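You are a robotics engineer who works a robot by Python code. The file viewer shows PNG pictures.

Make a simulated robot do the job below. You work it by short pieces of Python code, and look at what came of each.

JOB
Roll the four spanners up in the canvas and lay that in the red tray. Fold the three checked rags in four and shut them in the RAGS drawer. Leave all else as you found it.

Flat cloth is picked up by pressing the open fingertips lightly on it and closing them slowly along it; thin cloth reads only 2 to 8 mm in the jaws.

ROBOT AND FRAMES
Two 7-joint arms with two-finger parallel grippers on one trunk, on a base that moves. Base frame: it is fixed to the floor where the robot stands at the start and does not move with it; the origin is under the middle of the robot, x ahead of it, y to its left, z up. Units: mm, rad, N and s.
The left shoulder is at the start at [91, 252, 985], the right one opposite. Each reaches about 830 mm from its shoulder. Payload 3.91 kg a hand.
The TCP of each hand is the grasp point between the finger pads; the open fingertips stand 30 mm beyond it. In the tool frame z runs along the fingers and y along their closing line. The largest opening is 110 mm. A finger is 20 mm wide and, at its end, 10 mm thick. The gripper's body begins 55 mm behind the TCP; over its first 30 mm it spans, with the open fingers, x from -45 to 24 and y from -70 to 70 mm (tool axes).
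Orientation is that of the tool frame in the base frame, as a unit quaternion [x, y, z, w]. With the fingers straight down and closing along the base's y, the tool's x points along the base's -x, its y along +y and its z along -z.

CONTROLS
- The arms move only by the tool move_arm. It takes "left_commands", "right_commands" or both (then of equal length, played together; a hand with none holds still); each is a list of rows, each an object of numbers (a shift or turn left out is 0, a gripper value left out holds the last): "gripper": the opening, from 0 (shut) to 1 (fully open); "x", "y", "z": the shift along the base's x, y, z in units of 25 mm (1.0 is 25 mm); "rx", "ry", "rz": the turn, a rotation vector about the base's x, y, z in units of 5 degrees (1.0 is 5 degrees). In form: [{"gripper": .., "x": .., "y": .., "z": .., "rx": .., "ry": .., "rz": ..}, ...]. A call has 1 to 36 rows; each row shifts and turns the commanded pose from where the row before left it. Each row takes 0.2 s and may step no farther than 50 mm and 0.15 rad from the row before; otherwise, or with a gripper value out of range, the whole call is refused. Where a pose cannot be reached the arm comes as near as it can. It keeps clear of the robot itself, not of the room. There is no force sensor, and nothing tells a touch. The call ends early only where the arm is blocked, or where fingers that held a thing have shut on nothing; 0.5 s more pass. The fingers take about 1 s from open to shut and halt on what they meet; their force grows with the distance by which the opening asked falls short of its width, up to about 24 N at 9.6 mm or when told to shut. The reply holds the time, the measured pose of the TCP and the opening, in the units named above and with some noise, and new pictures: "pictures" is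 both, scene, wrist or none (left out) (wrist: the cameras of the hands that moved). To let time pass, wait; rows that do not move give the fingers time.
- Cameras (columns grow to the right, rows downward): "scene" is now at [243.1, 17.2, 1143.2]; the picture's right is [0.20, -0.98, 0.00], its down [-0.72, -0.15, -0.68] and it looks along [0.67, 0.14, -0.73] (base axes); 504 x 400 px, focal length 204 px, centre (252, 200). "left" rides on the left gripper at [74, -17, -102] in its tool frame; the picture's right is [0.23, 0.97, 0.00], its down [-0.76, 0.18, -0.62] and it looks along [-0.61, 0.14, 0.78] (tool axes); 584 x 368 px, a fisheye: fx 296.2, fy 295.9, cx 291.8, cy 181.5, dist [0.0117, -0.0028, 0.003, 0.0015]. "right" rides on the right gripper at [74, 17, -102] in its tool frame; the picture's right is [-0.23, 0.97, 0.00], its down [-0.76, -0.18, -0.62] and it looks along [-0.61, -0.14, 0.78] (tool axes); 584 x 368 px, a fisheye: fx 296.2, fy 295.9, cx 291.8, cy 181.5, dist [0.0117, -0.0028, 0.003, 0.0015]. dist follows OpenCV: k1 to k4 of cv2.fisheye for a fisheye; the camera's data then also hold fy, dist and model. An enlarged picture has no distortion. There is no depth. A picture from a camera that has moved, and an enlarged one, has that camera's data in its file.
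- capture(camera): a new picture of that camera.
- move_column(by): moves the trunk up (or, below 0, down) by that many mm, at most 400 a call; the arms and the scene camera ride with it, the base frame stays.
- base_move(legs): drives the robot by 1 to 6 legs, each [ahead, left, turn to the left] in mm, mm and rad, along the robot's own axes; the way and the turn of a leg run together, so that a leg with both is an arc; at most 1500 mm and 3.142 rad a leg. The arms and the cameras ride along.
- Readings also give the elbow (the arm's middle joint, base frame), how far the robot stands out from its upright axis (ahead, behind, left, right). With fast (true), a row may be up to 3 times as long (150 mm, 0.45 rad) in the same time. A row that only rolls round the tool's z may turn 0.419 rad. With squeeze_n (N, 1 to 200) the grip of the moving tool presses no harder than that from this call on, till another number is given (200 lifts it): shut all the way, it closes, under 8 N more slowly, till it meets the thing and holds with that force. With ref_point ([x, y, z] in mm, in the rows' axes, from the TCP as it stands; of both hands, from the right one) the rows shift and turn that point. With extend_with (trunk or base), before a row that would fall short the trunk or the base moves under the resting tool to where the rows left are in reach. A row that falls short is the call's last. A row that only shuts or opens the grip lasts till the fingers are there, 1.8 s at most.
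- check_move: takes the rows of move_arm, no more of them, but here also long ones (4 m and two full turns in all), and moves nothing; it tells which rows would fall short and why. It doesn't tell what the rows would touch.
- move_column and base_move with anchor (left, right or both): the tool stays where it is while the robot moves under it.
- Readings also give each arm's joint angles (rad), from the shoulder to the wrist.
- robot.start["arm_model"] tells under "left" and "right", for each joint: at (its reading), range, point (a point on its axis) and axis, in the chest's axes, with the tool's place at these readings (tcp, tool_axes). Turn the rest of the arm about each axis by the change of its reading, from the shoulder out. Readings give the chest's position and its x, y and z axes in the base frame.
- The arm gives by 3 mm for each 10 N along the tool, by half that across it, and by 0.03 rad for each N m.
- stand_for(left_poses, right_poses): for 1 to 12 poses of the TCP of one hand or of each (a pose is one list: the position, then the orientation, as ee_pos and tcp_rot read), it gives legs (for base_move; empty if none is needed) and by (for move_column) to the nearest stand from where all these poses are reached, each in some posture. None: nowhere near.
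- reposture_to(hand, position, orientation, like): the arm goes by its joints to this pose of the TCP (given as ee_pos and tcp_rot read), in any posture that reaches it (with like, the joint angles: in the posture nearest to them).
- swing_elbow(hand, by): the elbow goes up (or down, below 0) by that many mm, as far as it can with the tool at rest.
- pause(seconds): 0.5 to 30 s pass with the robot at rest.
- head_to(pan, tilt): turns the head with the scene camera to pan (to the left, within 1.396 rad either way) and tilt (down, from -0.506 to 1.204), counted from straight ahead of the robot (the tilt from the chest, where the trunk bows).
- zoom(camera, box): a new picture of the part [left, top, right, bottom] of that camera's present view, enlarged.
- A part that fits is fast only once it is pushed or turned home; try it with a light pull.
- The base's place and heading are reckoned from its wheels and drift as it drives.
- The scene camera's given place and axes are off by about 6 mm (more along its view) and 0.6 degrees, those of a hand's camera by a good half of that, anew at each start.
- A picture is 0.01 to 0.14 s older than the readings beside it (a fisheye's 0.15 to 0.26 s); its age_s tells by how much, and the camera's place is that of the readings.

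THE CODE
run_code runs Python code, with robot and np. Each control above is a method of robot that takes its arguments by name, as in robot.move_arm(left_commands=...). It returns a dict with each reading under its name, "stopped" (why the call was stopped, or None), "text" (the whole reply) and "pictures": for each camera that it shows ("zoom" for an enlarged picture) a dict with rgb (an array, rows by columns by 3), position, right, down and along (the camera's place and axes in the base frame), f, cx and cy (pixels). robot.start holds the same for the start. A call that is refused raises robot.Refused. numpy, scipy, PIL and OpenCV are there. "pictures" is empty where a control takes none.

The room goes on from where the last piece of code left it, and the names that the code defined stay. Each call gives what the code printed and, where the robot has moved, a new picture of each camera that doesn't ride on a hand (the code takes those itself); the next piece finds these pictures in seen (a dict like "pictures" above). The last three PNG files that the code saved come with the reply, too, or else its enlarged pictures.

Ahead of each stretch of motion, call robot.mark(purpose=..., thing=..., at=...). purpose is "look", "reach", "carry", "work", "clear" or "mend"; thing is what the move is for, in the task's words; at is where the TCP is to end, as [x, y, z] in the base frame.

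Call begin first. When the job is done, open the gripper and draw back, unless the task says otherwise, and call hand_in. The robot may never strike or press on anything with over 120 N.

Request:
begin()

```text
The code runs in /workdir/runs/start0.
clock: 0.0
left_ee_pos: [505.0, 242.3, 926.9]
left_tcp_rot: [0.0, 1.0, 0.003, 0.003]
left_gripper_width: 110.0
left_joint angles: [2.581, 0.852, -1.653, 1.848, -1.286, 1.696, -2.138]
left_elbow: [317.0, 483.3, 1069.9]
right_ee_pos: [561.3, -205.3, 856.0]
right_tcp_rot: [0.002, 1.0, -0.003, -0.003]
right_gripper_width: 110.0
right_joint angles: [2.269, 0.686, -1.473, 1.655, 1.63, -1.709, 0.977]
right_elbow: [366.9, -440.0, 1004.0]
trunk travel left (down, up): [-243.0, 271.0]
robot x, y, heading: [0.2, 1.6, -0.005]
stands out: [610.0, 320.0, 550.0, 510.0]
chest position: [74.8, -0.1, 996.6]
chest axes: [[0.8032, 0.0, -0.5957], [0.0, 1.0, 0.0], [0.5957, 0.0, 0.8032]]
head pan, tilt: [0.206, 0.82]
at 0 s; pictures: scene
```

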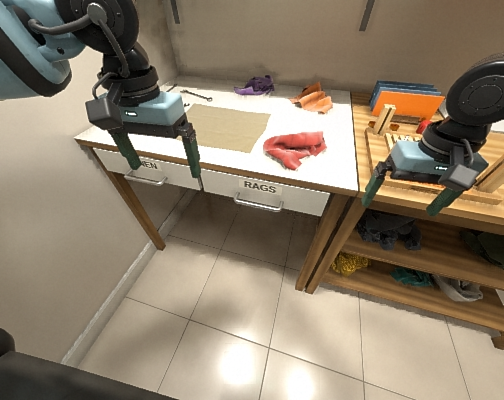

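```python
import json
print({k:v for k,v in robot.start.items() if k not in('pictures','arm_model','text')})
print(robot.start['arm_model'])
p=robot.start['pictures']['scene']
print({k:v for k,v in p.items() if k!='rgb'})
r=robot.zoom(camera='scene',box=[140,60,360,230])
print(r['text'])
r=robot.zoom(camera='scene',box=[330,60,504,200])
r=robot.capture(camera='left')
from PIL import Image
Image.fromarray(r['pictures']['left']['rgb']).save('l.png')
r=robot.capture(camera='right')
Image.fromarray(r['pictures']['right']['rgb']).save('r.png')
r=robot.zoom(camera='scene',box=[140,60,360,230])
Image.fromarray(r['pictures']['zoom']['rgb']).save('z.png')
print(r['pictures']['zoom']['rgb'].shape)
```

```text
{'stopped': None, 'clock': 0.0, 'left_ee_pos': [505.0, 242.3, 926.9], 'left_tcp_rot': [0.0, 1.0, 0.003, 0.003], 'left_gripper_width': 110.0, 'left_joint angles': [2.581, 0.852, -1.653, 1.848, -1.286, 1.696, -2.138], 'left_elbow': [317.0, 483.3, 1069.9], 'right_ee_pos': [561.3, -205.3, 856.0], 'right_tcp_rot': [0.002, 1.0, -0.003, -0.003], 'right_gripper_width': 110.0, 'right_joint angles': [2.269, 0.686, -1.473, 1.655, 1.63, -1.709, 0.977], 'right_elbow': [366.9, -440.0, 1004.0], 'trunk travel left (down, up)': [-243.0, 271.0], 'robot x, y, heading': [0.2, 1.6, -0.005], 'stands out': [610.0, 320.0, 550.0, 510.0], 'chest position': [74.8, -0.1, 996.6], 'chest axes': [[0.8032, 0.0, -0.5957], [0.0, 1.0, 0.0], [0.5957, 0.0, 0.8032]], 'head pan, tilt': [0.206, 0.82]}
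{'left': {'at': [2.58187, 0.85102, -1.65248, 1.84883, -1.28666, 1.69611, -2.13733], 'range': [[-1.15192, 2.96706], [-0.40143, 2.56563], [-2.56563, 2.56563], [0.03491, 2.51327], [-2.86234, 2.86234], [-2.00713, 2.00713], [-3.00197, 3.00197]], 'point': [[20.0, 182.0, 0.0], [20.0, 252.0, 0.0], [55.0, 327.1, 55.8], [150.5, 482.5, 203.7], [199.2, 416.4, 265.5], [272.9, 241.3, 352.3], [305.9, 241.6, 308.3]], 'axis': [[0.0, -1.0, 0.0], [-0.8474, 0.0, 0.531], [-0.3501, -0.7519, -0.5586], [0.8119, 0.0538, -0.5813], [-0.3531, 0.8382, -0.4156], [0.6738, 0.536, 0.5086], [-0.5998, -0.0051, 0.8001]], 'slides': [False, False, False, False, False, False, False], 'tcp': [386.9, 242.3, 200.3], 'tool_axes': [[-0.8001, 0.0008, -0.5998], [-0.0024, 1.0, 0.0046], [0.5998, 0.0051, -0.8001]]}, 'right': {'at': [2.26823, 0.68539, -1.47219, 1.65405, 1.62996, -1.7092, 0.97808], 'range': [[-1.15192, 2.96706], [-0.40143, 2.56563], [-2.56563, 2.56563], [0.03491, 2.51327], [-2.86234, 2.86234], [-2.00713, 2.00713], [-3.00197, 3.00197]], 'point': [[20.0, -182.0, 0.0], [20.0, -252.0, 0.0], [79.2, -315.2, 49.6], [230.1, -439.5, 179.9], [285.1, -375.9, 238.9], [362.2, -204.5, 330.2], [394.7, -204.8, 285.8]], 'axis': [[0.0, -1.0, 0.0], [0.6422, 0.0, -0.7665], [0.5934, -0.633, 0.4972], [-0.6868, -0.0762, 0.7228], [0.3688, 0.8204, 0.437], [0.6658, -0.5612, 0.4916], [0.5915, -0.0046, -0.8063]], 'slides': [False, False, False, False, False, False, False], 'tcp': [474.6, -205.4, 177.0], 'tool_axes': [[-0.8063, 0.0032, -0.5915], [0.0053, 1.0, -0.0018], [0.5915, -0.0046, -0.8063]]}}
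{'position': array([ 243.1,   17.2, 1143.2]), 'right': array([ 0.205 , -0.9788,  0.    ]), 'down': array([-0.7159, -0.15  , -0.6819]), 'along': array([ 0.6674,  0.1398, -0.7314]), 'f': 204.4, 'cx': 252.0, 'cy': 200.0, 'age_s': 0.049}
2.29 times; it has an f, cx and cy of its own
(400, 504, 3)
at 0 s; pictures: l.png, r.png, z.png
```

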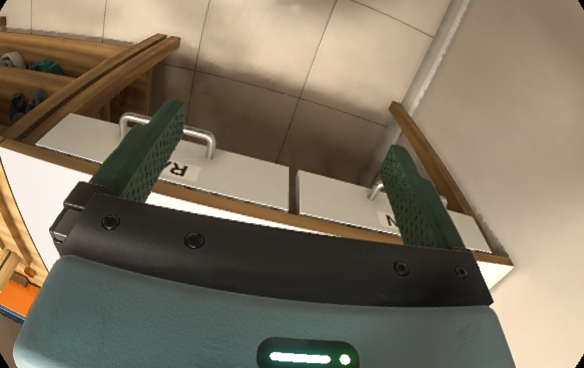

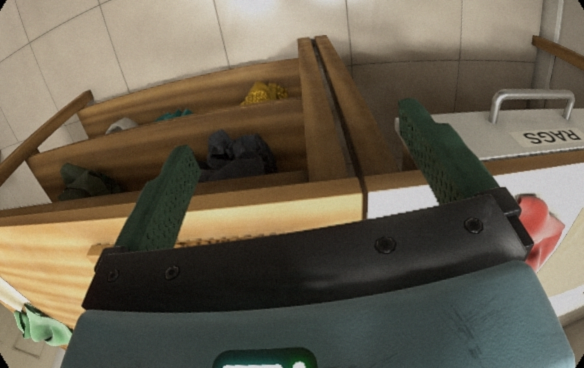

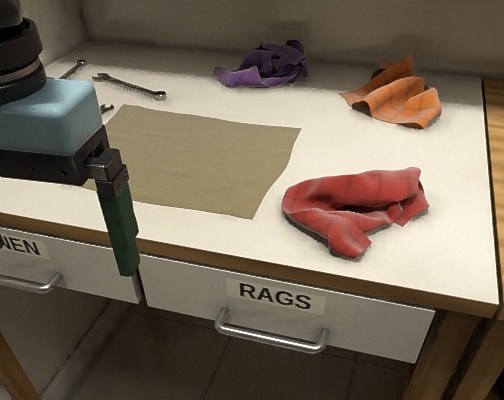

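```python
def zoom(box,name,cam='scene'):
    r=robot.zoom(camera=cam,box=box)
    p=r['pictures']['zoom']
    Image.fromarray(p['rgb']).save(name)
    return p
z1=zoom([220,65,290,110],'z1.png')
z2=zoom([280,70,350,125],'z2.png')
z3=zoom([255,120,339,180],'z3.png')
```

```text
at 0 s; pictures: z1.png, z2.png, z3.png
```

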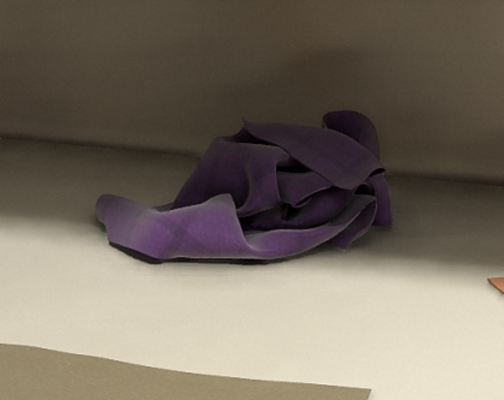

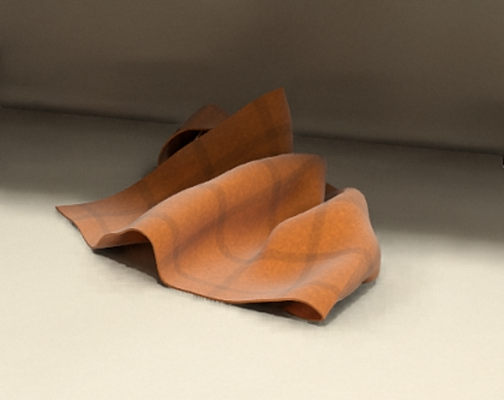

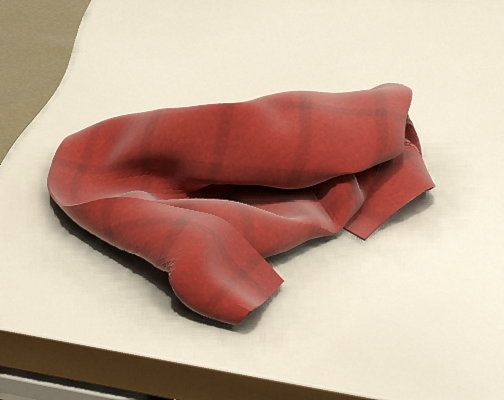

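```python
robot.mark(purpose='look',thing='red tray',at=[561,-205,856])
r=robot.head_to(pan=-0.75,tilt=0.62)
print(r['text'])
pR=r['pictures']['scene']
Image.fromarray(pR['rgb']).resize((1008,800),Image.LANCZOS).save('s.png')
```

```text
clock: 1.6
left_ee_pos: [505.0, 242.3, 926.9]
left_tcp_rot: [0.0, 1.0, 0.003, 0.003]
left_gripper_width: 110.0
left_joint angles: [2.581, 0.852, -1.653, 1.848, -1.286, 1.696, -2.138]
left_elbow: [317.0, 483.3, 1069.9]
right_ee_pos: [561.3, -205.3, 856.0]
right_tcp_rot: [0.002, 1.0, -0.003, -0.003]
right_gripper_width: 110.0
right_joint angles: [2.269, 0.686, -1.473, 1.655, 1.63, -1.709, 0.977]
right_elbow: [366.9, -440.0, 1004.0]
trunk travel left (down, up): [-243.0, 271.0]
robot x, y, heading: [0.2, 1.6, -0.005]
stands out: [610.0, 320.0, 550.0, 510.0]
chest position: [74.8, -0.1, 996.6]
chest axes: [[0.8032, 0.0, -0.5957], [0.0, 1.0, 0.0], [0.5957, 0.0, 0.8032]]
head pan, tilt: [-0.749, 0.621]
at 2 s; pictures: scene, s.png
```

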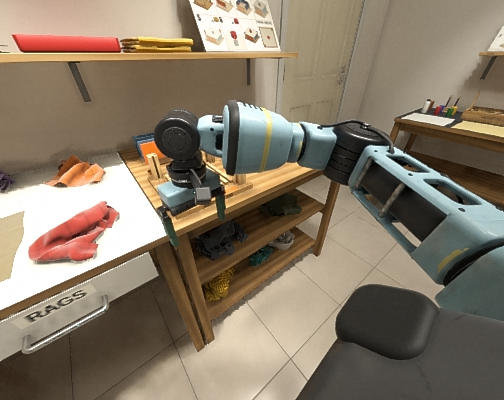

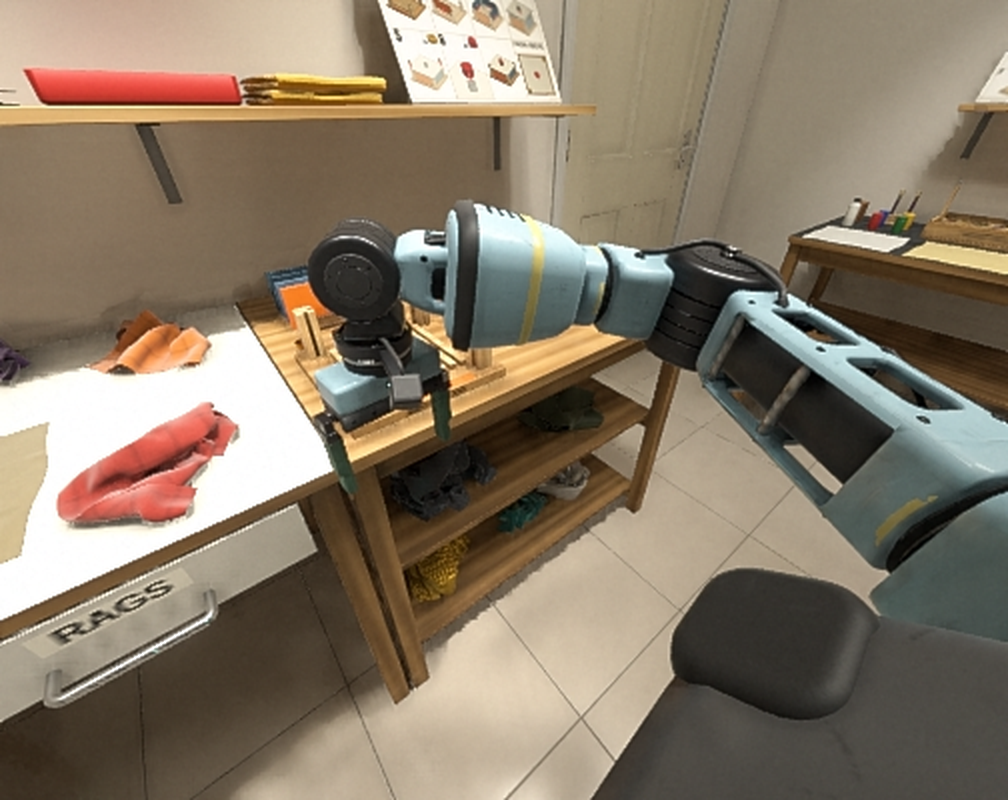

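```python
robot.mark(purpose='look',thing='red tray on the shelf',at=[561,-205,856])
r=robot.head_to(pan=0.2,tilt=0.35)
pU=r['pictures']['scene']
print({k:v for k,v in pU.items() if k!='rgb'})
Image.fromarray(pU['rgb']).resize((1260,1000),Image.LANCZOS).save('s.png')
```

```text
{'position': array([ 257.8,   19.7, 1186.9]), 'right': array([ 0.1997, -0.9799,  0.    ]), 'down': array([-0.3363, -0.0685, -0.9393]), 'along': array([ 0.9204,  0.1875, -0.3432]), 'f': 204.4, 'cx': 252.0, 'cy': 200.0, 'age_s': 0.034}
at 3 s; pictures: scene, s.png
```

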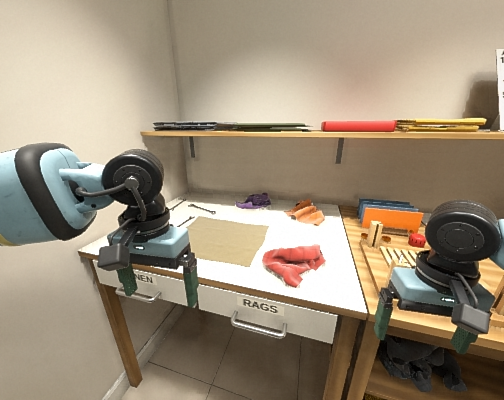

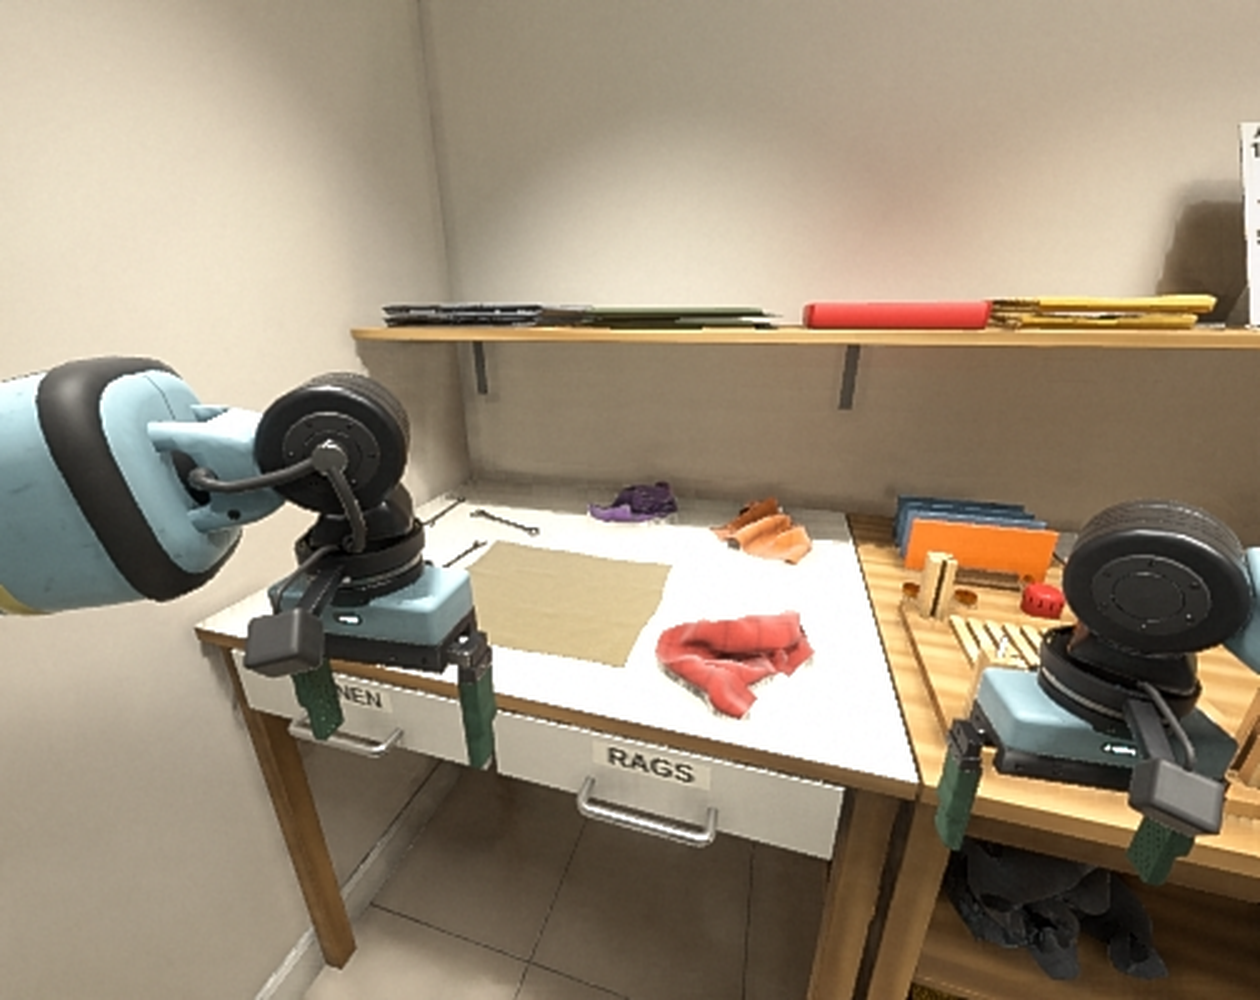

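```python
import cv2
from scipy.spatial.transform import Rotation as Rot
pL=robot.capture(camera='left')['pictures']['left']
pRr=robot.capture(camera='right')['pictures']['right']
print({k:v for k,v in pL.items() if k!='rgb'})
def ray(p,u,v):
    if 'dist' in p and p.get('dist') is not None and p.get('model','')!='pinhole' and len(p['dist'])==4:
        K=np.array([[p['f'],0,p['cx']],[0,p.get('fy',p['f']),p['cy']],[0,0,1.]])
        xd=(u-p['cx'])/p['f']; yd=(v-p['cy'])/p.get('fy',p['f'])
        td=np.hypot(xd,yd); k=p['dist']; t=td
        for i in range(20):
            t=td/(1+k[0]*t**2+k[1]*t**4+k[2]*t**6+k[3]*t**8)
        s=np.sin(t)/max(td,1e-9)
        d=np.array([xd*s,yd*s,np.cos(t)])
    else:
        d=np.array([(u-p['cx'])/p['f'],(v-p['cy'])/p['f'],1.])
    w=d[0]*np.array(p['right'])+d[1]*np.array(p['down'])+d[2]*np.array(p['along'])
    return np.array(p['position'],float),w/np.linalg.norm(w)
def proj(p,X):
    X=np.atleast_2d(np.array(X,float))-np.array(p['position'])
    c=np.stack([X@np.array(p['right']),X@np.array(p['down']),X@np.array(p['along'])],1)
    if 'dist' in p and p.get('dist') is not None and len(p['dist'])==4:
        rr=np.hypot(c[:,0],c[:,1]); t=np.arctan2(rr,c[:,2]);k=p['dist']
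        td=t*(1+k[0]*t**2+k[1]*t**4+k[2]*t**6+k[3]*t**8)
        s=td/np.maximum(rr,1e-9)
        return np.stack([p['cx']+p['f']*c[:,0]*s,p['cy']+p.get('fy',p['f'])*c[:,1]*s],1)
    return np.stack([p['cx']+p['f']*c[:,0]/c[:,2],p['cy']+p['f']*c[:,1]/c[:,2]],1)
def onz(p,u,v,z):
    o,d=ray(p,u,v); return o+d*(z-o[2])/d[2]
def tri(*obs):
    A=np.zeros((3,3));b=np.zeros(3);L=[]
    for p,u,v in obs:
        o,d=ray(p,u,v);M=np.eye(3)-np.outer(d,d);A+=M;b+=M@o;L.append((o,M))
    X=np.linalg.solve(A,b)
    return X.round(1),[round(float(np.linalg.norm(M@(X-o))),1) for o,M in L]
p0=robot.start['pictures']['scene']
Image.fromarray(pL['rgb']).resize((1168,736),Image.LANCZOS).save('l.png')
Image.fromarray(pRr['rgb']).resize((1168,736),Image.LANCZOS).save('r.png')
Image.fromarray(p0['rgb']).resize((1260,1000),Image.LANCZOS).save('s.png')
```

```text
{'position': array([ 430.6,  224.4, 1027.8]), 'right': array([-0.2269,  0.9739,  0.003 ]), 'down': array([0.7582, 0.1747, 0.6281]), 'along': array([ 0.6112,  0.1449, -0.7781]), 'f': 296.2, 'cx': 291.8, 'cy': 181.5, 'fy': 295.9, 'dist': array([ 0.0117, -0.0028,  0.003 ,  0.0015]), 'model': 'fisheye', 'age_s': 0.22}
at 3 s; pictures: l.png, r.png, s.png
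```

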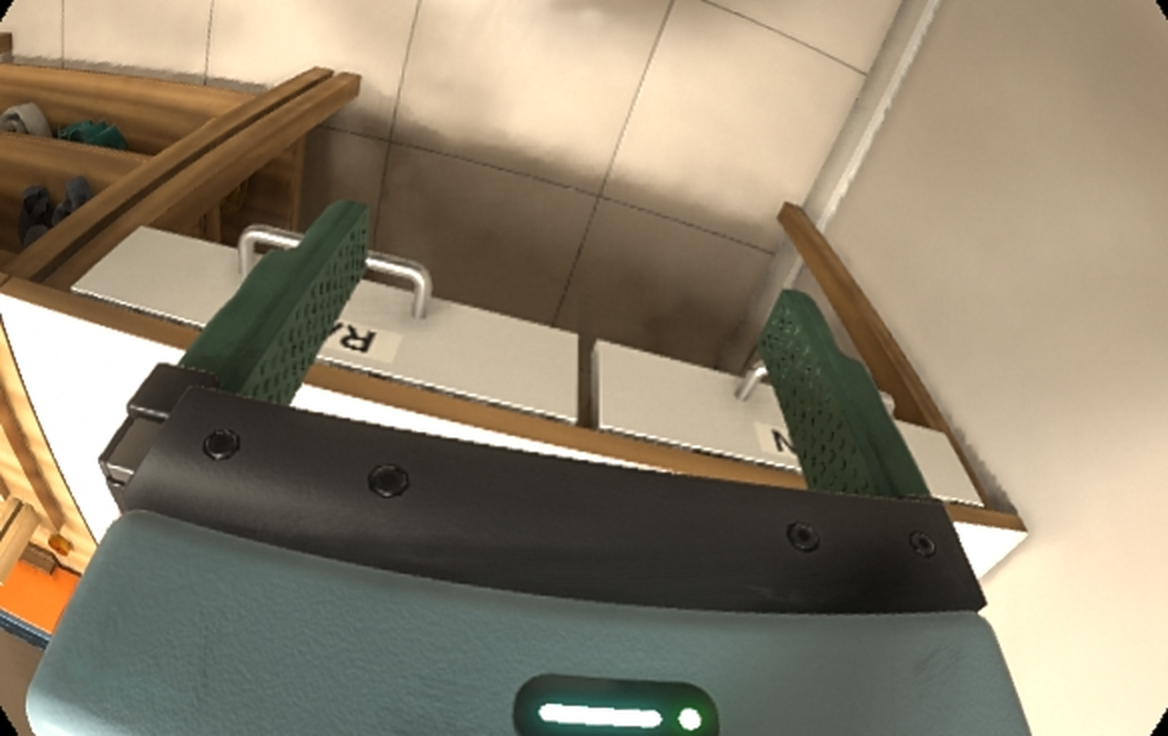

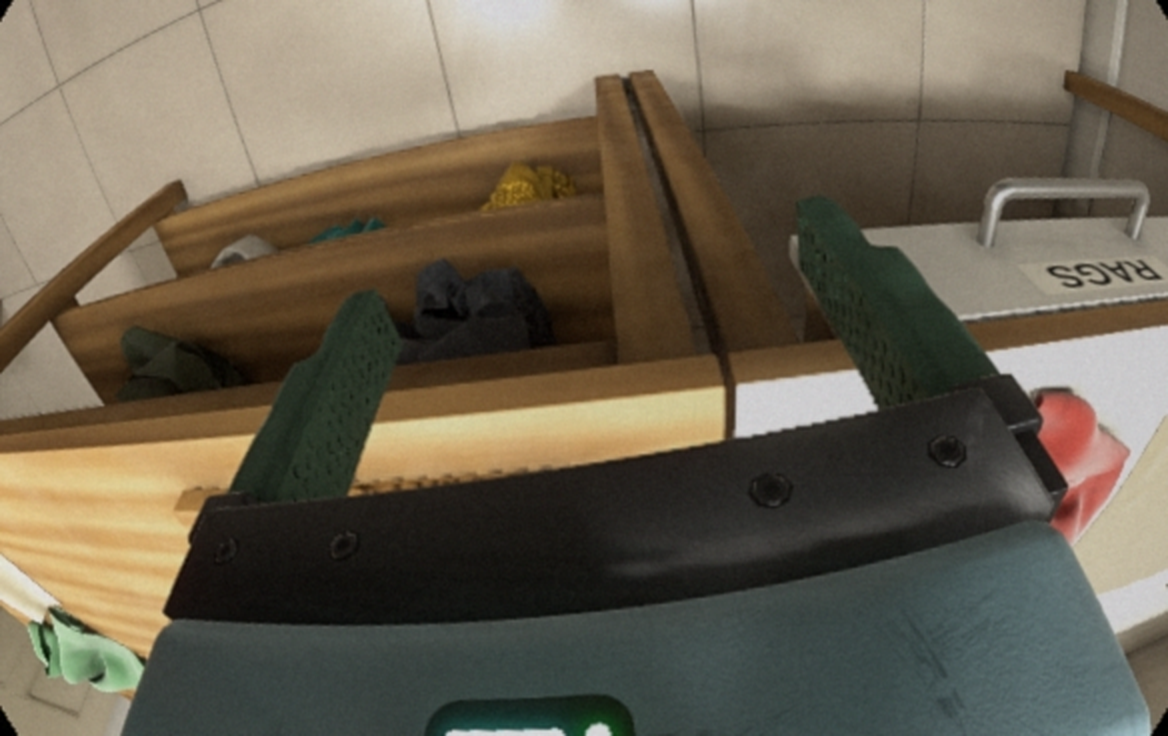

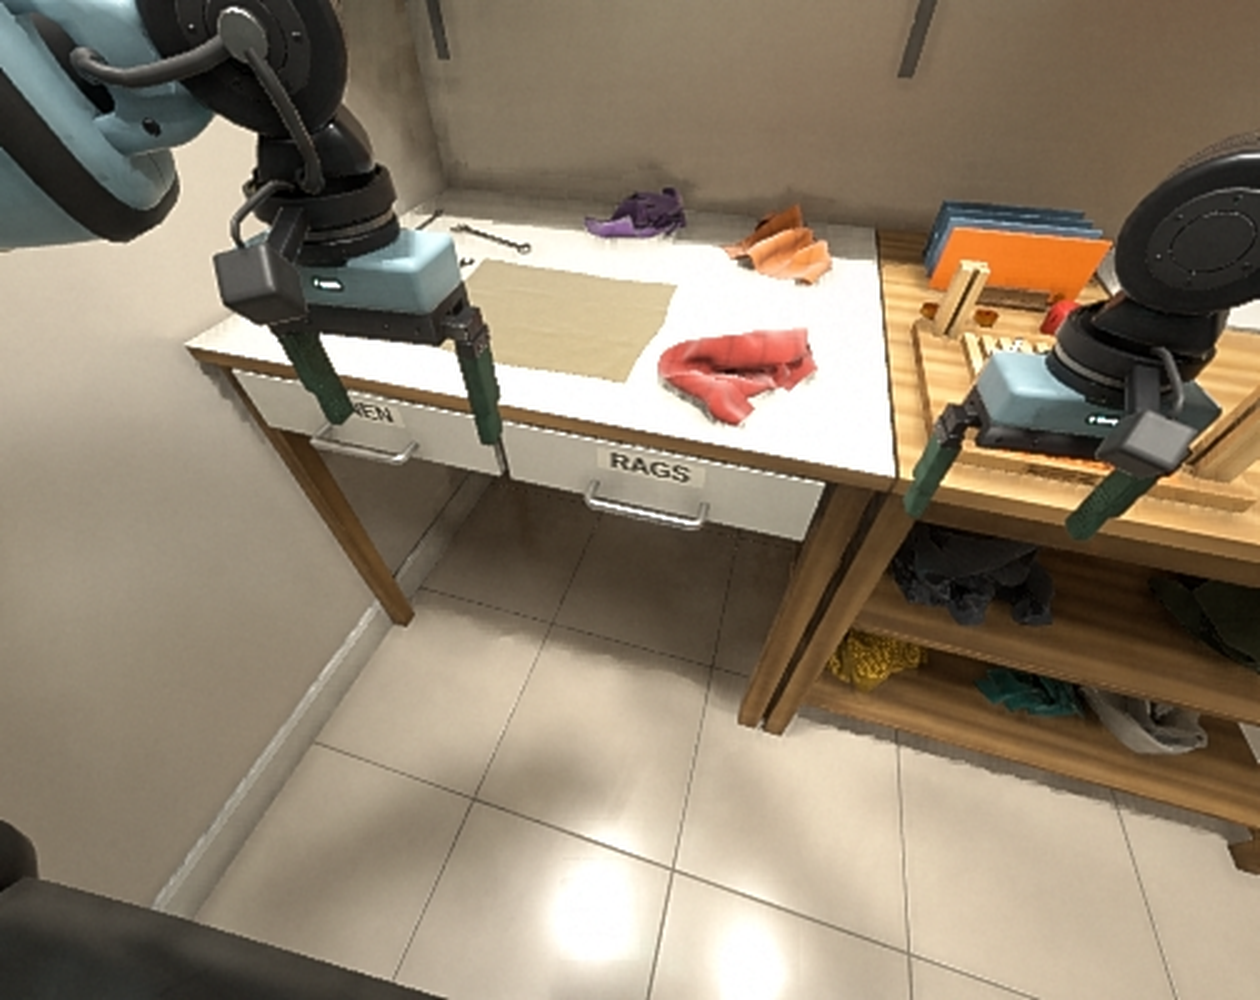

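```python
def S(u,v,k=2.5): return ((u+0.5)/k-0.5,(v+0.5)/k-0.5)
def W(u,v): return S(u,v,2)
print('FR corner',tri((p0,*S(895,477)),(pRr,*W(735,384)),(pL,*W(1,294)),(pU,*S(918,783))))
print('FL corner',tri((p0,*S(187,345)),(pL,*W(1027,531)),(pU,*S(196,627))))
print('handle R root',tri((p0,*S(704,507)),(pRr,*W(986,244)),(pU,*S(712,811))))
print('handle L root',tri((p0,*S(593,485)),(pRr,*W(1132,236)),(pL,*W(419,316)),(pU,*S(589,780))))
print('handle R bend',tri((p0,*S(697,524)),(pRr,*W(998,192)),(pL,*W(251,236)),(pU,*S(707,839))))
print('handle L bend',tri((p0,*S(591,503)),(pRr,*W(1138,191)),(pL,*W(420,274)),(pU,*S(584,806))))
print('drawer BR',tri((p0,*S(804,540)),(pL,*W(141,227)),(pU,*S(831,858))))
print('drawer BL',tri((p0,*S(510,476)),(pL,*W(578,334)),(pU,*S(499,775))))
print('leg FL foot',tri((p0,*S(404,626)),(pL,*W(787,203)),(pRr,*W(1066,72))))
for z in (740,750,760):
  print(z)
  for n,u,v in [('BL',445,188),('BR',877,228),('FR',895,477),('FL',187,345),('canvas BL',486,260),('canvas BR',677,285),('canvas FR',626,381),('purple',640,225),('orange',785,260),('red',740,375),('sp',455,228),('sp',526,248)]:
    print('  ',n,onz(p0,*S(u,v),z).round(0))
```

```text
FR corner (array([ 666.2, -168.1,  769.5]), [6.8, 8.0, 6.1, 5.9])
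FL corner (array([712.8, 704.1, 795.4]), [0.5, 0.5, 0.6])
handle R root (array([667.3,  14.7, 684.9]), [1.8, 2.8, 1.3])
handle L root (array([686.3, 159.7, 676. ]), [0.2, 4.7, 4.0, 3.0])
handle R bend (array([642.7,  22.9, 676.2]), [4.6, 7.1, 6.3, 5.3])
handle L bend (array([652.6, 155.8, 675.4]), [3.3, 6.0, 4.3, 3.1])
drawer BR (array([ 681.4, -114.6,  633.6]), [3.8, 3.1, 1.4])
drawer BL (array([702.1, 282.3, 646.5]), [4.9, 1.6, 5.6])
leg FL foot (array([764.2, 718.9, -32.4]), [3.2, 8.0, 11.2])
740
   BL [1567.  771.  740.]
   BR [1503. -259.  740.]
   FR [ 708. -190.  740.]
   FL [788. 815. 740.]
   canvas BL [1174.  497.  740.]
   canvas BR [1142.  121.  740.]
   canvas FR [831. 147. 740.]
   purple [1416.  242.  740.]
   orange [1292.  -66.  740.]
   red [878.  -6. 740.]
   sp [1317.  628.  740.]
   sp [1245.  441.  740.]
750
   BL [1534.  753.  750.]
   BR [1472. -252.  750.]
   FR [ 696. -185.  750.]
   FL [775. 795. 750.]
   canvas BL [1151.  485.  750.]
   canvas BR [1119.  119.  750.]
   canvas FR [816. 144. 750.]
   purple [1387.  237.  750.]
   orange [1266.  -64.  750.]
   red [862.  -6. 750.]
   sp [1291.  613.  750.]
   sp [1220.  431.  750.]
760
   BL [1501.  734.  760.]
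   BR [1441. -245.  760.]
   FR [ 685. -180.  760.]
   FL [761. 775. 760.]
   canvas BL [1128.  473.  760.]
   canvas BR [1097.  116.  760.]
   canvas FR [802. 141. 760.]
   purple [1358.  231.  760.]
   orange [1240.  -62.  760.]
   red [846.  -5. 760.]
   sp [1264.  598.  760.]
   sp [1195.  420.  760.]
at 3 s; pictures: none, as the robot has not moved
```

```python
import time
def qd(yaw=0,tilt=0,roll=0):
    # fingers down; tilt: fingers lean toward +x (deg); roll about x; yaw about z
    R=Rot.from_euler('z',yaw,degrees=True)*Rot.from_euler('x',roll,degrees=True)*Rot.from_euler('y',-tilt,degrees=True)*Rot.from_quat([0,1,0,0])
    return R
for pos,R in [([1300,230,800],qd()),([1300,230,800],qd(0,35)),([1250,560,795],qd()),([1330,680,795],qd()),([1300,-100,1250],qd(0,50))]:
    r=robot.stand_for(left_poses=[list(pos)+list(R.as_quat())])
    print(pos,r['text'])
zs=zoom([130,100,260,160],'z1.png')
zs2=zoom([300,100,430,160],'z2.png')
zs3=zoom([150,180,250,260],'z3.png')
print('tray L',tri((pU,*S(806,305)),(pR,*W(25,70))),tri((pU,*S(990,303)),(pR,*W(235,75))))
```

```text
[1300, 230, 800] legs: [[525.0, 225.0, 0.0], [0.0, 0.0, -1.047]]
by: 100.0
[1300, 230, 800] legs: [[525.0, 150.0, 0.0], [0.0, 0.0, -0.524]]
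by: 0.0
[1250, 560, 795] legs: [[600.0, 300.0, 0.0], [0.0, 0.0, -0.262]]
by: 100.0
[1330, 680, 795] legs: [[600.0, 375.0, 0.0], [0.0, 0.0, -0.524]]
by: 100.0
[1300, -100, 1250] legs: [[450.0, 75.0, 0.0], [0.0, 0.0, -1.571]]
by: 200.0
tray L (array([1085.6,  -70.8, 1198.8]), [0.5, 0.5]) (array([1022.1, -284.9, 1199.3]), [0.6, 0.6])
at 3 s; pictures: scene, z1.png, z2.png, z3.png
```

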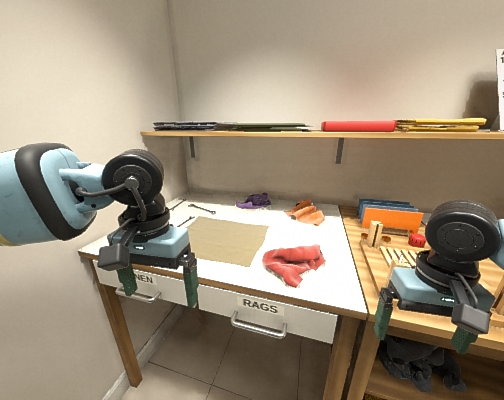

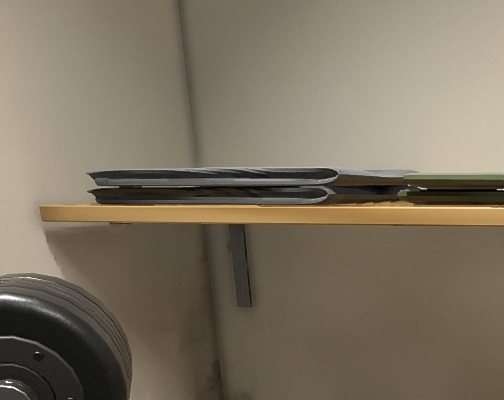

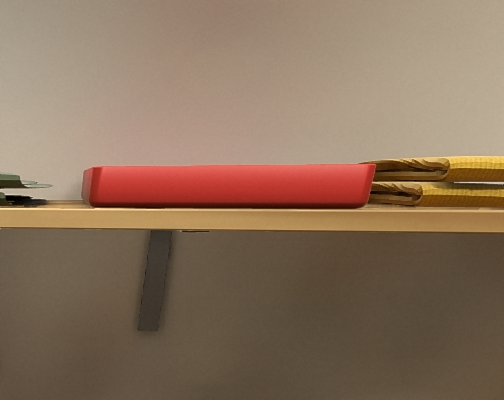

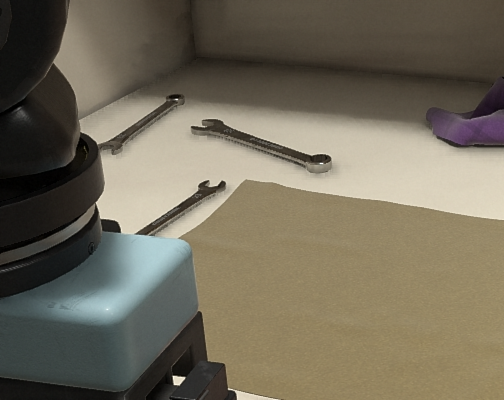

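```python
a1=zoom([300,270,384,337],'z1.png')
a2=zoom([330,150,430,230],'z2.png','right')
a3=zoom([0,90,100,170],'z3.png','left')
print(a2['rgb'].shape,{k:v for k,v in a2.items() if k!='rgb'})
```

```text
(584, 584, 3) {'position': array([ 488. , -187.5,  958.7]), 'right': array([ 0.2297,  0.9732, -0.0064]), 'down': array([ 0.7642, -0.1764,  0.6203]), 'along': array([ 0.6027, -0.1473, -0.7843]), 'f': 1546.9, 'cx': -200.6, 'cy': 242.7, 'age_s': 0.235}
at 3 s; pictures: z1.png, z2.png, z3.png
```

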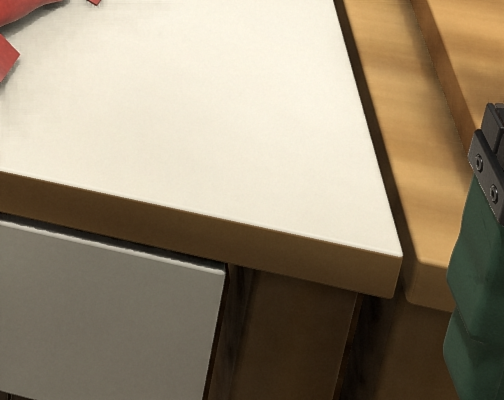

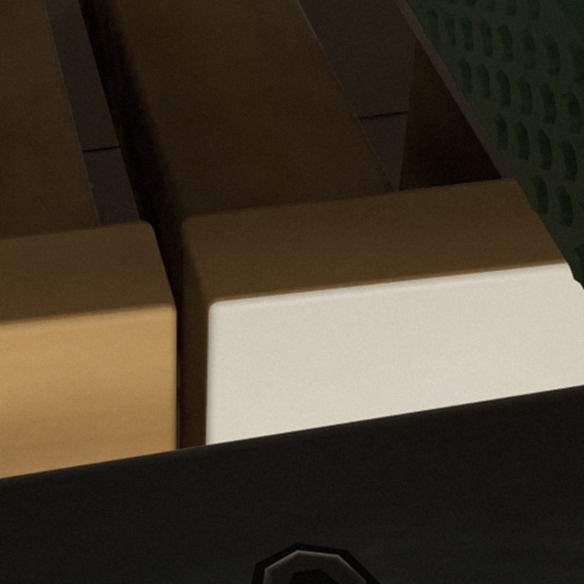

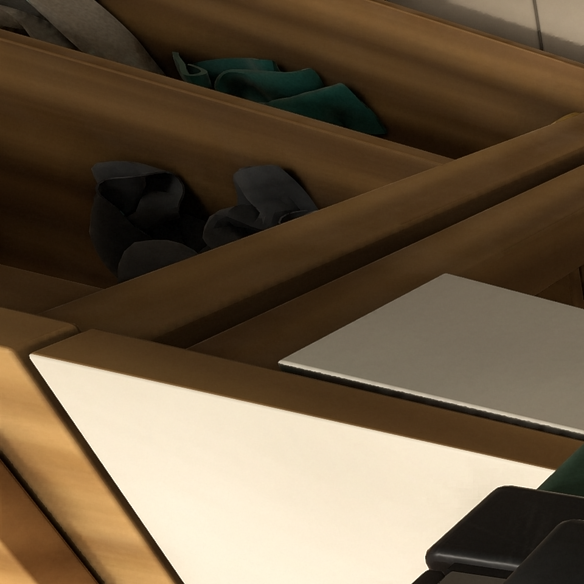

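```python
print(tri((a1,403,256),(a2,209,303),(a3,28,354)))
print(tri((a2,209,303),(a3,28,354)))
print(tri((a1,403,256),(a3,28,354)))
print('drawer TR',tri((a1,226,269),(a3,278,362)))
b1=zoom([60,220,144,287],'z1.png')
b3=zoom([450,210,550,290],'z3.png','left')
b2=zoom([470,60,584,160],'z2.png','right')
```

```text
(array([ 661.8, -166.1,  772.6]), [7.2, 5.3, 3.7])
(array([ 661.6, -161.8,  771.1]), [2.1, 2.1])
(array([ 673.9, -178.6,  762.2]), [1.0, 1.0])
drawer TR (array([ 680.4, -116.2,  732.8]), [1.2, 1.2])
at 3 s; pictures: z1.png, z3.png, z2.png
```

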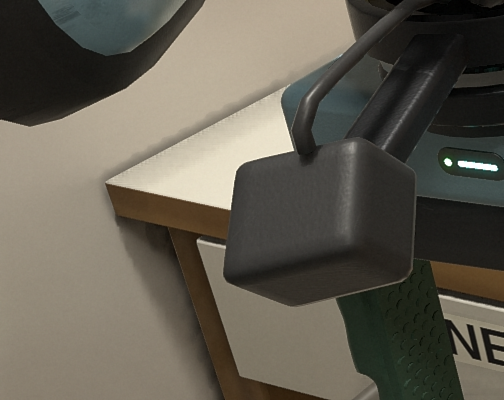

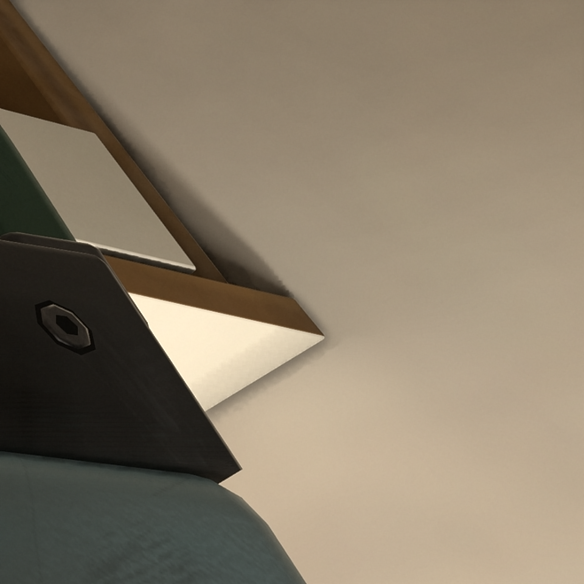

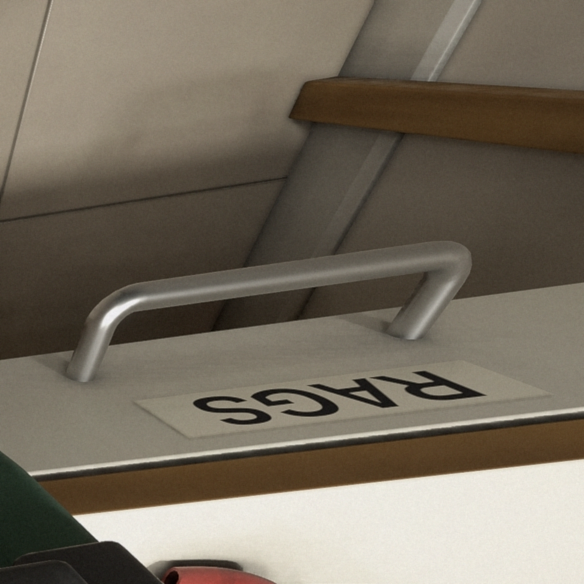

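```python
print(tri((b1,105,182),(b3,326,336)))
for z in (760,770):
    print(z,'FL',onz(b1,105,182,z).round(),onz(b3,326,336,z).round(),'FR',onz(a1,403,256,z).round(),onz(a2,209,303,z).round(),onz(a3,28,354,z).round())
    print('edge r',onz(b2,70,513,z).round(),onz(b2,583,461,z).round(),'edge l',onz(a3,555,470,z).round(),onz(b3,130,293,z).round(), 'edge s',onz(a1,0,171,z).round())
    for n,u,v in [('s1 open',108,150),('s1 ring',176,99),('s2 open',200,127),('s2 ring',320,160),('s3 open',215,186),('s3 shaft',145,233),('back corner',198,59),('canvas',245,181)]:
        print('   ',n,onz(zs3,u,v,z).round())
# wall foot (skirting) on the floor
for u,v in [(190,920),(318,743),(420,590)]:
    print(onz(p0,*S(u,v),0).round())
print('legs',onz(p0,*S(404,626),0).round(),onz(p0,*S(738,724),0).round(),onz(p0,*S(760,729),0).round())
```

```text
(array([704.1, 692.3, 803.8]), [1.5, 1.5])
760 FL [753. 768. 760.] [760. 786. 760.] FR [ 677. -180.  760.] [ 669. -161.  760.] [ 675. -181.  760.]
edge r [677. -31. 760.] [694. 145. 760.] edge l [691.  12. 760.] [749. 651. 760.] edge s [689. -20. 760.]
    s1 open [1163.  647.  760.]
    s1 ring [1324.  656.  760.]
    s2 open [1244.  582.  760.]
    s2 ring [1183.  414.  760.]
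    s3 open [1101.  491.  760.]
    s3 shaft [996. 506. 760.]
    back corner [1477.  706.  760.]
    canvas [1118.  468.  760.]
770 FL [741. 750. 770.] [748. 765. 770.] FR [ 668. -175.  770.] [ 660. -162.  770.] [ 665. -166.  770.]
edge r [668. -39. 770.] [683. 129. 770.] edge l [681.  20. 770.] [737. 636. 770.] edge s [679. -19. 770.]
    s1 open [1142.  632.  770.]
    s1 ring [1299.  641.  770.]
    s2 open [1221.  569.  770.]
    s2 ring [1161.  404.  770.]
    s3 open [1081.  480.  770.]
    s3 shaft [979. 495. 770.]
    back corner [1448.  690.  770.]
    canvas [1098.  457.  770.]
[157. 780.   0.]
[463. 741.   0.]
[858. 713.   0.]
legs [753. 701.   0.] [ 685. -128.    0.] [ 684. -176.    0.]
at 3 s; pictures: none, as the robot has not moved
```

```python
TH=-0.086; O=np.array([665.,-168.,0]); ZT=768.
def TR(): return Rot.from_euler('z',TH)
def T2W(u,v,z): return O+TR().apply([u,v,0])+np.array([0,0,z])
def W2T(X): return TR().inv().apply(np.array(X,float)-O)
def Q(yaw=0,tilt=0,roll=0,spin=0):
    # table-frame orientation: fingers down, spin about fingers, lean ahead by tilt, roll about x, yaw about z
    return TR()*Rot.from_euler('z',yaw,degrees=True)*Rot.from_euler('x',roll,degrees=True)*Rot.from_euler('y',-tilt,degrees=True)*Rot.from_euler('z',spin,degrees=True)*Rot.from_quat([0,1,0,0])
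ST={}
CMD={}
def upd(r,sync=True):
    for k,v in r.items():
        if k not in('pictures','text'): ST[k]=v
    if sync:
        for h in('left','right'):
            g=CMD[h][2] if h in CMD else 1.0
            CMD[h]=[np.array(ST[h+'_ee_pos'],float),Rot.from_quat(ST[h+'_tcp_rot']),g]
upd(robot.start)
def show():
    print('t',ST['clock'],'stopped',ST.get('stopped'),'base',ST['robot x, y, heading'],'out',ST['stands out'])
    for h in('left','right'):
        R=Rot.from_quat(ST[h+'_tcp_rot'])
        print(' ',h,'T',W2T(ST[h+'_ee_pos']).round(1),'cmd',W2T(CMD[h][0]).round(1),'w',ST[h+'_gripper_width'],'elbow',W2T(ST[h+'_elbow']).round(),'rerr %.1f'%np.degrees((R*CMD[h][1].inv()).magnitude()),'q',ST[h+'_joint angles'])
def plan(segs,v=40,w=0.14,start=None):
    cur={h:list((start or CMD)[h]) for h in('left','right')}
    rows={'left':[],'right':[]}; used=set()
    for s in segs:
        tg={}
        n=s.get('n',1)
        for h,k in(('left','L'),('right','R')):
            p,R,g=cur[h]
            if k in s:
                used.add(h)
                t=list(s[k])+[None]*3
                tg[h]=[p if t[0] is None else T2W(*t[0]),R if t[1] is None else t[1],g if t[2] is None else t[2]]
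            else: tg[h]=[p,R,g]
            n=max(n,int(np.ceil(np.linalg.norm(tg[h][0]-p)/s.get('v',v)-1e-6)),int(np.ceil((tg[h][1]*R.inv()).magnitude()/s.get('w',w)-1e-6)))
        for h in cur:
            p,R,g=cur[h]; dp=(tg[h][0]-p)/n/25; dr=np.degrees((tg[h][1]*R.inv()).as_rotvec())/n/5
            for i in range(n):
                gg=tg[h][2] if s.get('gnow') else g+(tg[h][2]-g)*(i+1)/n
                rows[h].append(dict(x=float(dp[0]),y=float(dp[1]),z=float(dp[2]),rx=float(dr[0]),ry=float(dr[1]),rz=float(dr[2]),gripper=float(np.clip(gg,0,1))))
            cur[h]=tg[h]
    return {h:rows[h] for h in used},cur
def chk(segs,**kw):
    rows,cur=plan(segs,v=1000,w=1.0)
    r=robot.check_move(**{h+'_commands':rows[h] for h in rows}); print(r['text']); return r
def go(segs,v=40,w=0.14,pics=None,quiet=False,**kw):
    rows,cur=plan(segs,v,w)
    N=len(next(iter(rows.values())))
    for i in range(0,N,36):
        a={h+'_commands':rows[h][i:i+36] for h in rows}
        if pics and i+36>=N: a['pictures']=pics
        r=robot.move_arm(**a,**kw)
        upd(r,False)
        bad=r['stopped'] or 'short' in r['text']
        if bad:
            print('!!',r['text'])
            for h in rows: CMD[h][2]=rows[h][min(i+35,N-1)]['gripper']
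            upd(r,True); show(); return r
    for h in cur: CMD[h]=cur[h]
    if not quiet: show()
    return r
def mark(purpose,thing,t): robot.mark(purpose=purpose,thing=thing,at=[float(x) for x in T2W(*t).round()])
def cap(cam,name=None,k=2):
    p=robot.capture(camera=cam)['pictures'][cam]
    if name:
        im=Image.fromarray(p['rgb']); im.resize((im.width*k,im.height*k),Image.LANCZOS).save(name)
    return p
def pt(p,u,v,z=None): return W2T(onz(p,u,v,ZT if z is None else z)).round(1)
show()
print('shelf corner', [W2T(ray(zs,41,206)[0]+ray(zs,41,206)[1]*t).round() for t in (1000,1100,1200)])
mark('reach','spanners',(-190,380,1010))
r=go([dict(L=((-190,380,1010),Q(),1),R=((-190,-110,1010),Q(),1))])
s1=cap('scene','s.png')
zz=zoom([70,180,250,300],'z1.png')
```

```text
t 0.0 stopped None base [0.2, 1.6, -0.005] out [610.0, 320.0, 550.0, 510.0]
  left T [-194.7  395.   926.9] cmd [-194.7  395.   926.9] w 110.0 elbow [-403.  619. 1070.] rerr 0.0 q [2.581, 0.852, -1.653, 1.848, -1.286, 1.696, -2.138]
  right T [-100.1  -46.1  856. ] cmd [-100.1  -46.1  856. ] w 110.0 elbow [-274. -297. 1004.] rerr 0.0 q [2.269, 0.686, -1.473, 1.655, 1.63, -1.709, 0.977]
shelf corner [array([ 300.,  844., 1163.]), array([ 372.,  913., 1160.]), array([ 444.,  982., 1158.])]
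t 4.7 stopped None base [0.2, 1.6, -0.005] out [560.0, 320.0, 520.0, 560.0]
  left T [-190.1  379.9 1010.4] cmd [-190.  380. 1010.] w 110.0 elbow [-392.  593. 1107.] rerr 0.2 q [2.693, 0.749, -1.581, 1.688, -1.171, 1.841, -2.238]
  right T [-190.2 -109.9 1010.3] cmd [-190. -110. 1010.] w 110.0 elbow [-332. -354. 1076.] rerr 0.3 q [2.59, 0.892, -1.388, 1.854, 1.957, -1.953, 1.141]
at 5 s; pictures: scene, s.png, z1.png
```

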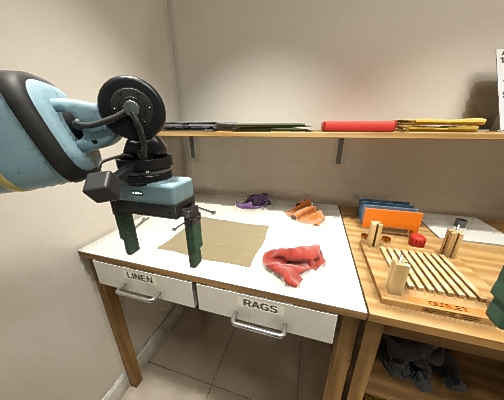

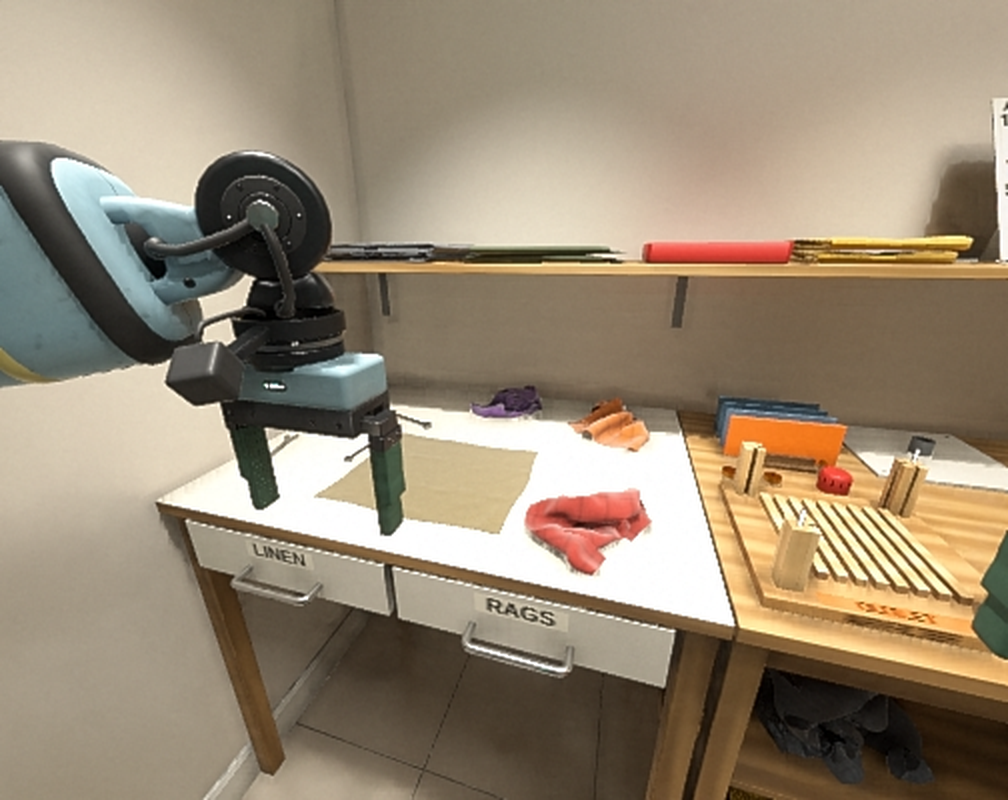

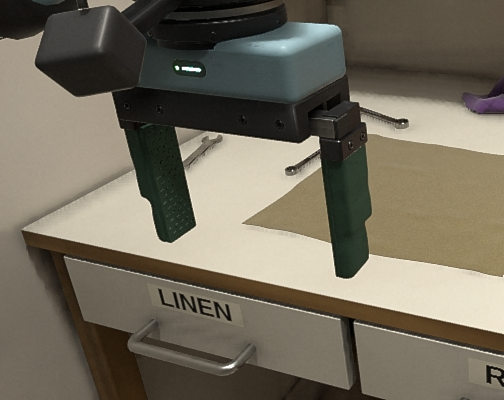

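```python
def drive(u,v,yaw=0,**kw):
    x,y,h=ST['robot x, y, heading']
    d=T2W(u,v,0)[:2]-np.array([x,y]); th=TH+np.radians(yaw)-h
    a=-(h+th/2); s=1 if abs(th)<1e-4 else (th/2)/np.sin(th/2)
    leg=[float(s*(np.cos(a)*d[0]-np.sin(a)*d[1])),float(s*(np.sin(a)*d[0]+np.cos(a)*d[1])),float(th)]
    t0=ST['clock']
    r=robot.base_move(legs=[leg],**kw); upd(r); print('leg',np.round(leg,3),'dt',ST['clock']-t0, r['text'] if r['stopped'] else '')
    x,y,h=ST['robot x, y, heading']; print('base T',W2T([x,y,0]).round(1),'yaw',np.degrees(h-TH).round(1)); show()
    return r
mark('reach','spanners',(227,589,1010))
r=drive(-260,320)
print(r['text'])
r=robot.head_to(pan=0.25,tilt=0.7); upd(r)
s2=cap('scene','s.png')
l2=cap('left','l.png')
r2=cap('right','r.png')
```

```text
leg [ 4.25112e+02  1.91130e+02 -8.10000e-02] dt 3.0999999999999996 
base T [-256.4  323.4    0. ] yaw 0.5
t 7.8 stopped None base [437.3, 176.2, -0.077] out [560.0, 320.0, 520.0, 560.0]
  left T [ 253.2  554.  1010. ] cmd [ 253.2  554.  1010. ] w 110.0 elbow [  68.  783. 1107.] rerr 0.0 q [2.693, 0.749, -1.581, 1.688, -1.171, 1.841, -2.238]
  right T [ 214.6   65.9 1009.8] cmd [ 214.6   65.9 1009.8] w 110.0 elbow [  54. -166. 1076.] rerr 0.0 q [2.588, 0.89, -1.388, 1.852, 1.957, -1.953, 1.14]
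clock: 7.8
left_ee_pos: [964.8, 362.2, 1010.0]
left_tcp_rot: [0.083, 0.997, 0.0, -0.001]
left_gripper_width: 110.0
left_joint angles: [2.693, 0.749, -1.581, 1.688, -1.171, 1.841, -2.238]
left_elbow: [800.0, 605.9, 1107.0]
right_ee_pos: [884.5, -120.8, 1009.8]
right_tcp_rot: [0.08, 0.997, -0.002, -0.001]
right_gripper_width: 110.0
right_joint angles: [2.588, 0.89, -1.388, 1.852, 1.957, -1.953, 1.14]
right_elbow: [704.9, -338.1, 1076.0]
trunk travel left (down, up): [-243.0, 271.0]
robot x, y, heading: [437.3, 176.2, -0.077]
stands out: [560.0, 320.0, 520.0, 560.0]
chest position: [514.7, 170.3, 996.5]
chest axes: [[0.8005, -0.0637, -0.5959], [0.0793, 0.9969, -0.0001], [0.594, -0.0472, 0.8031]]
head pan, tilt: [0.201, 0.351]
at 9 s; pictures: scene, s.png, l.png, r.png
```

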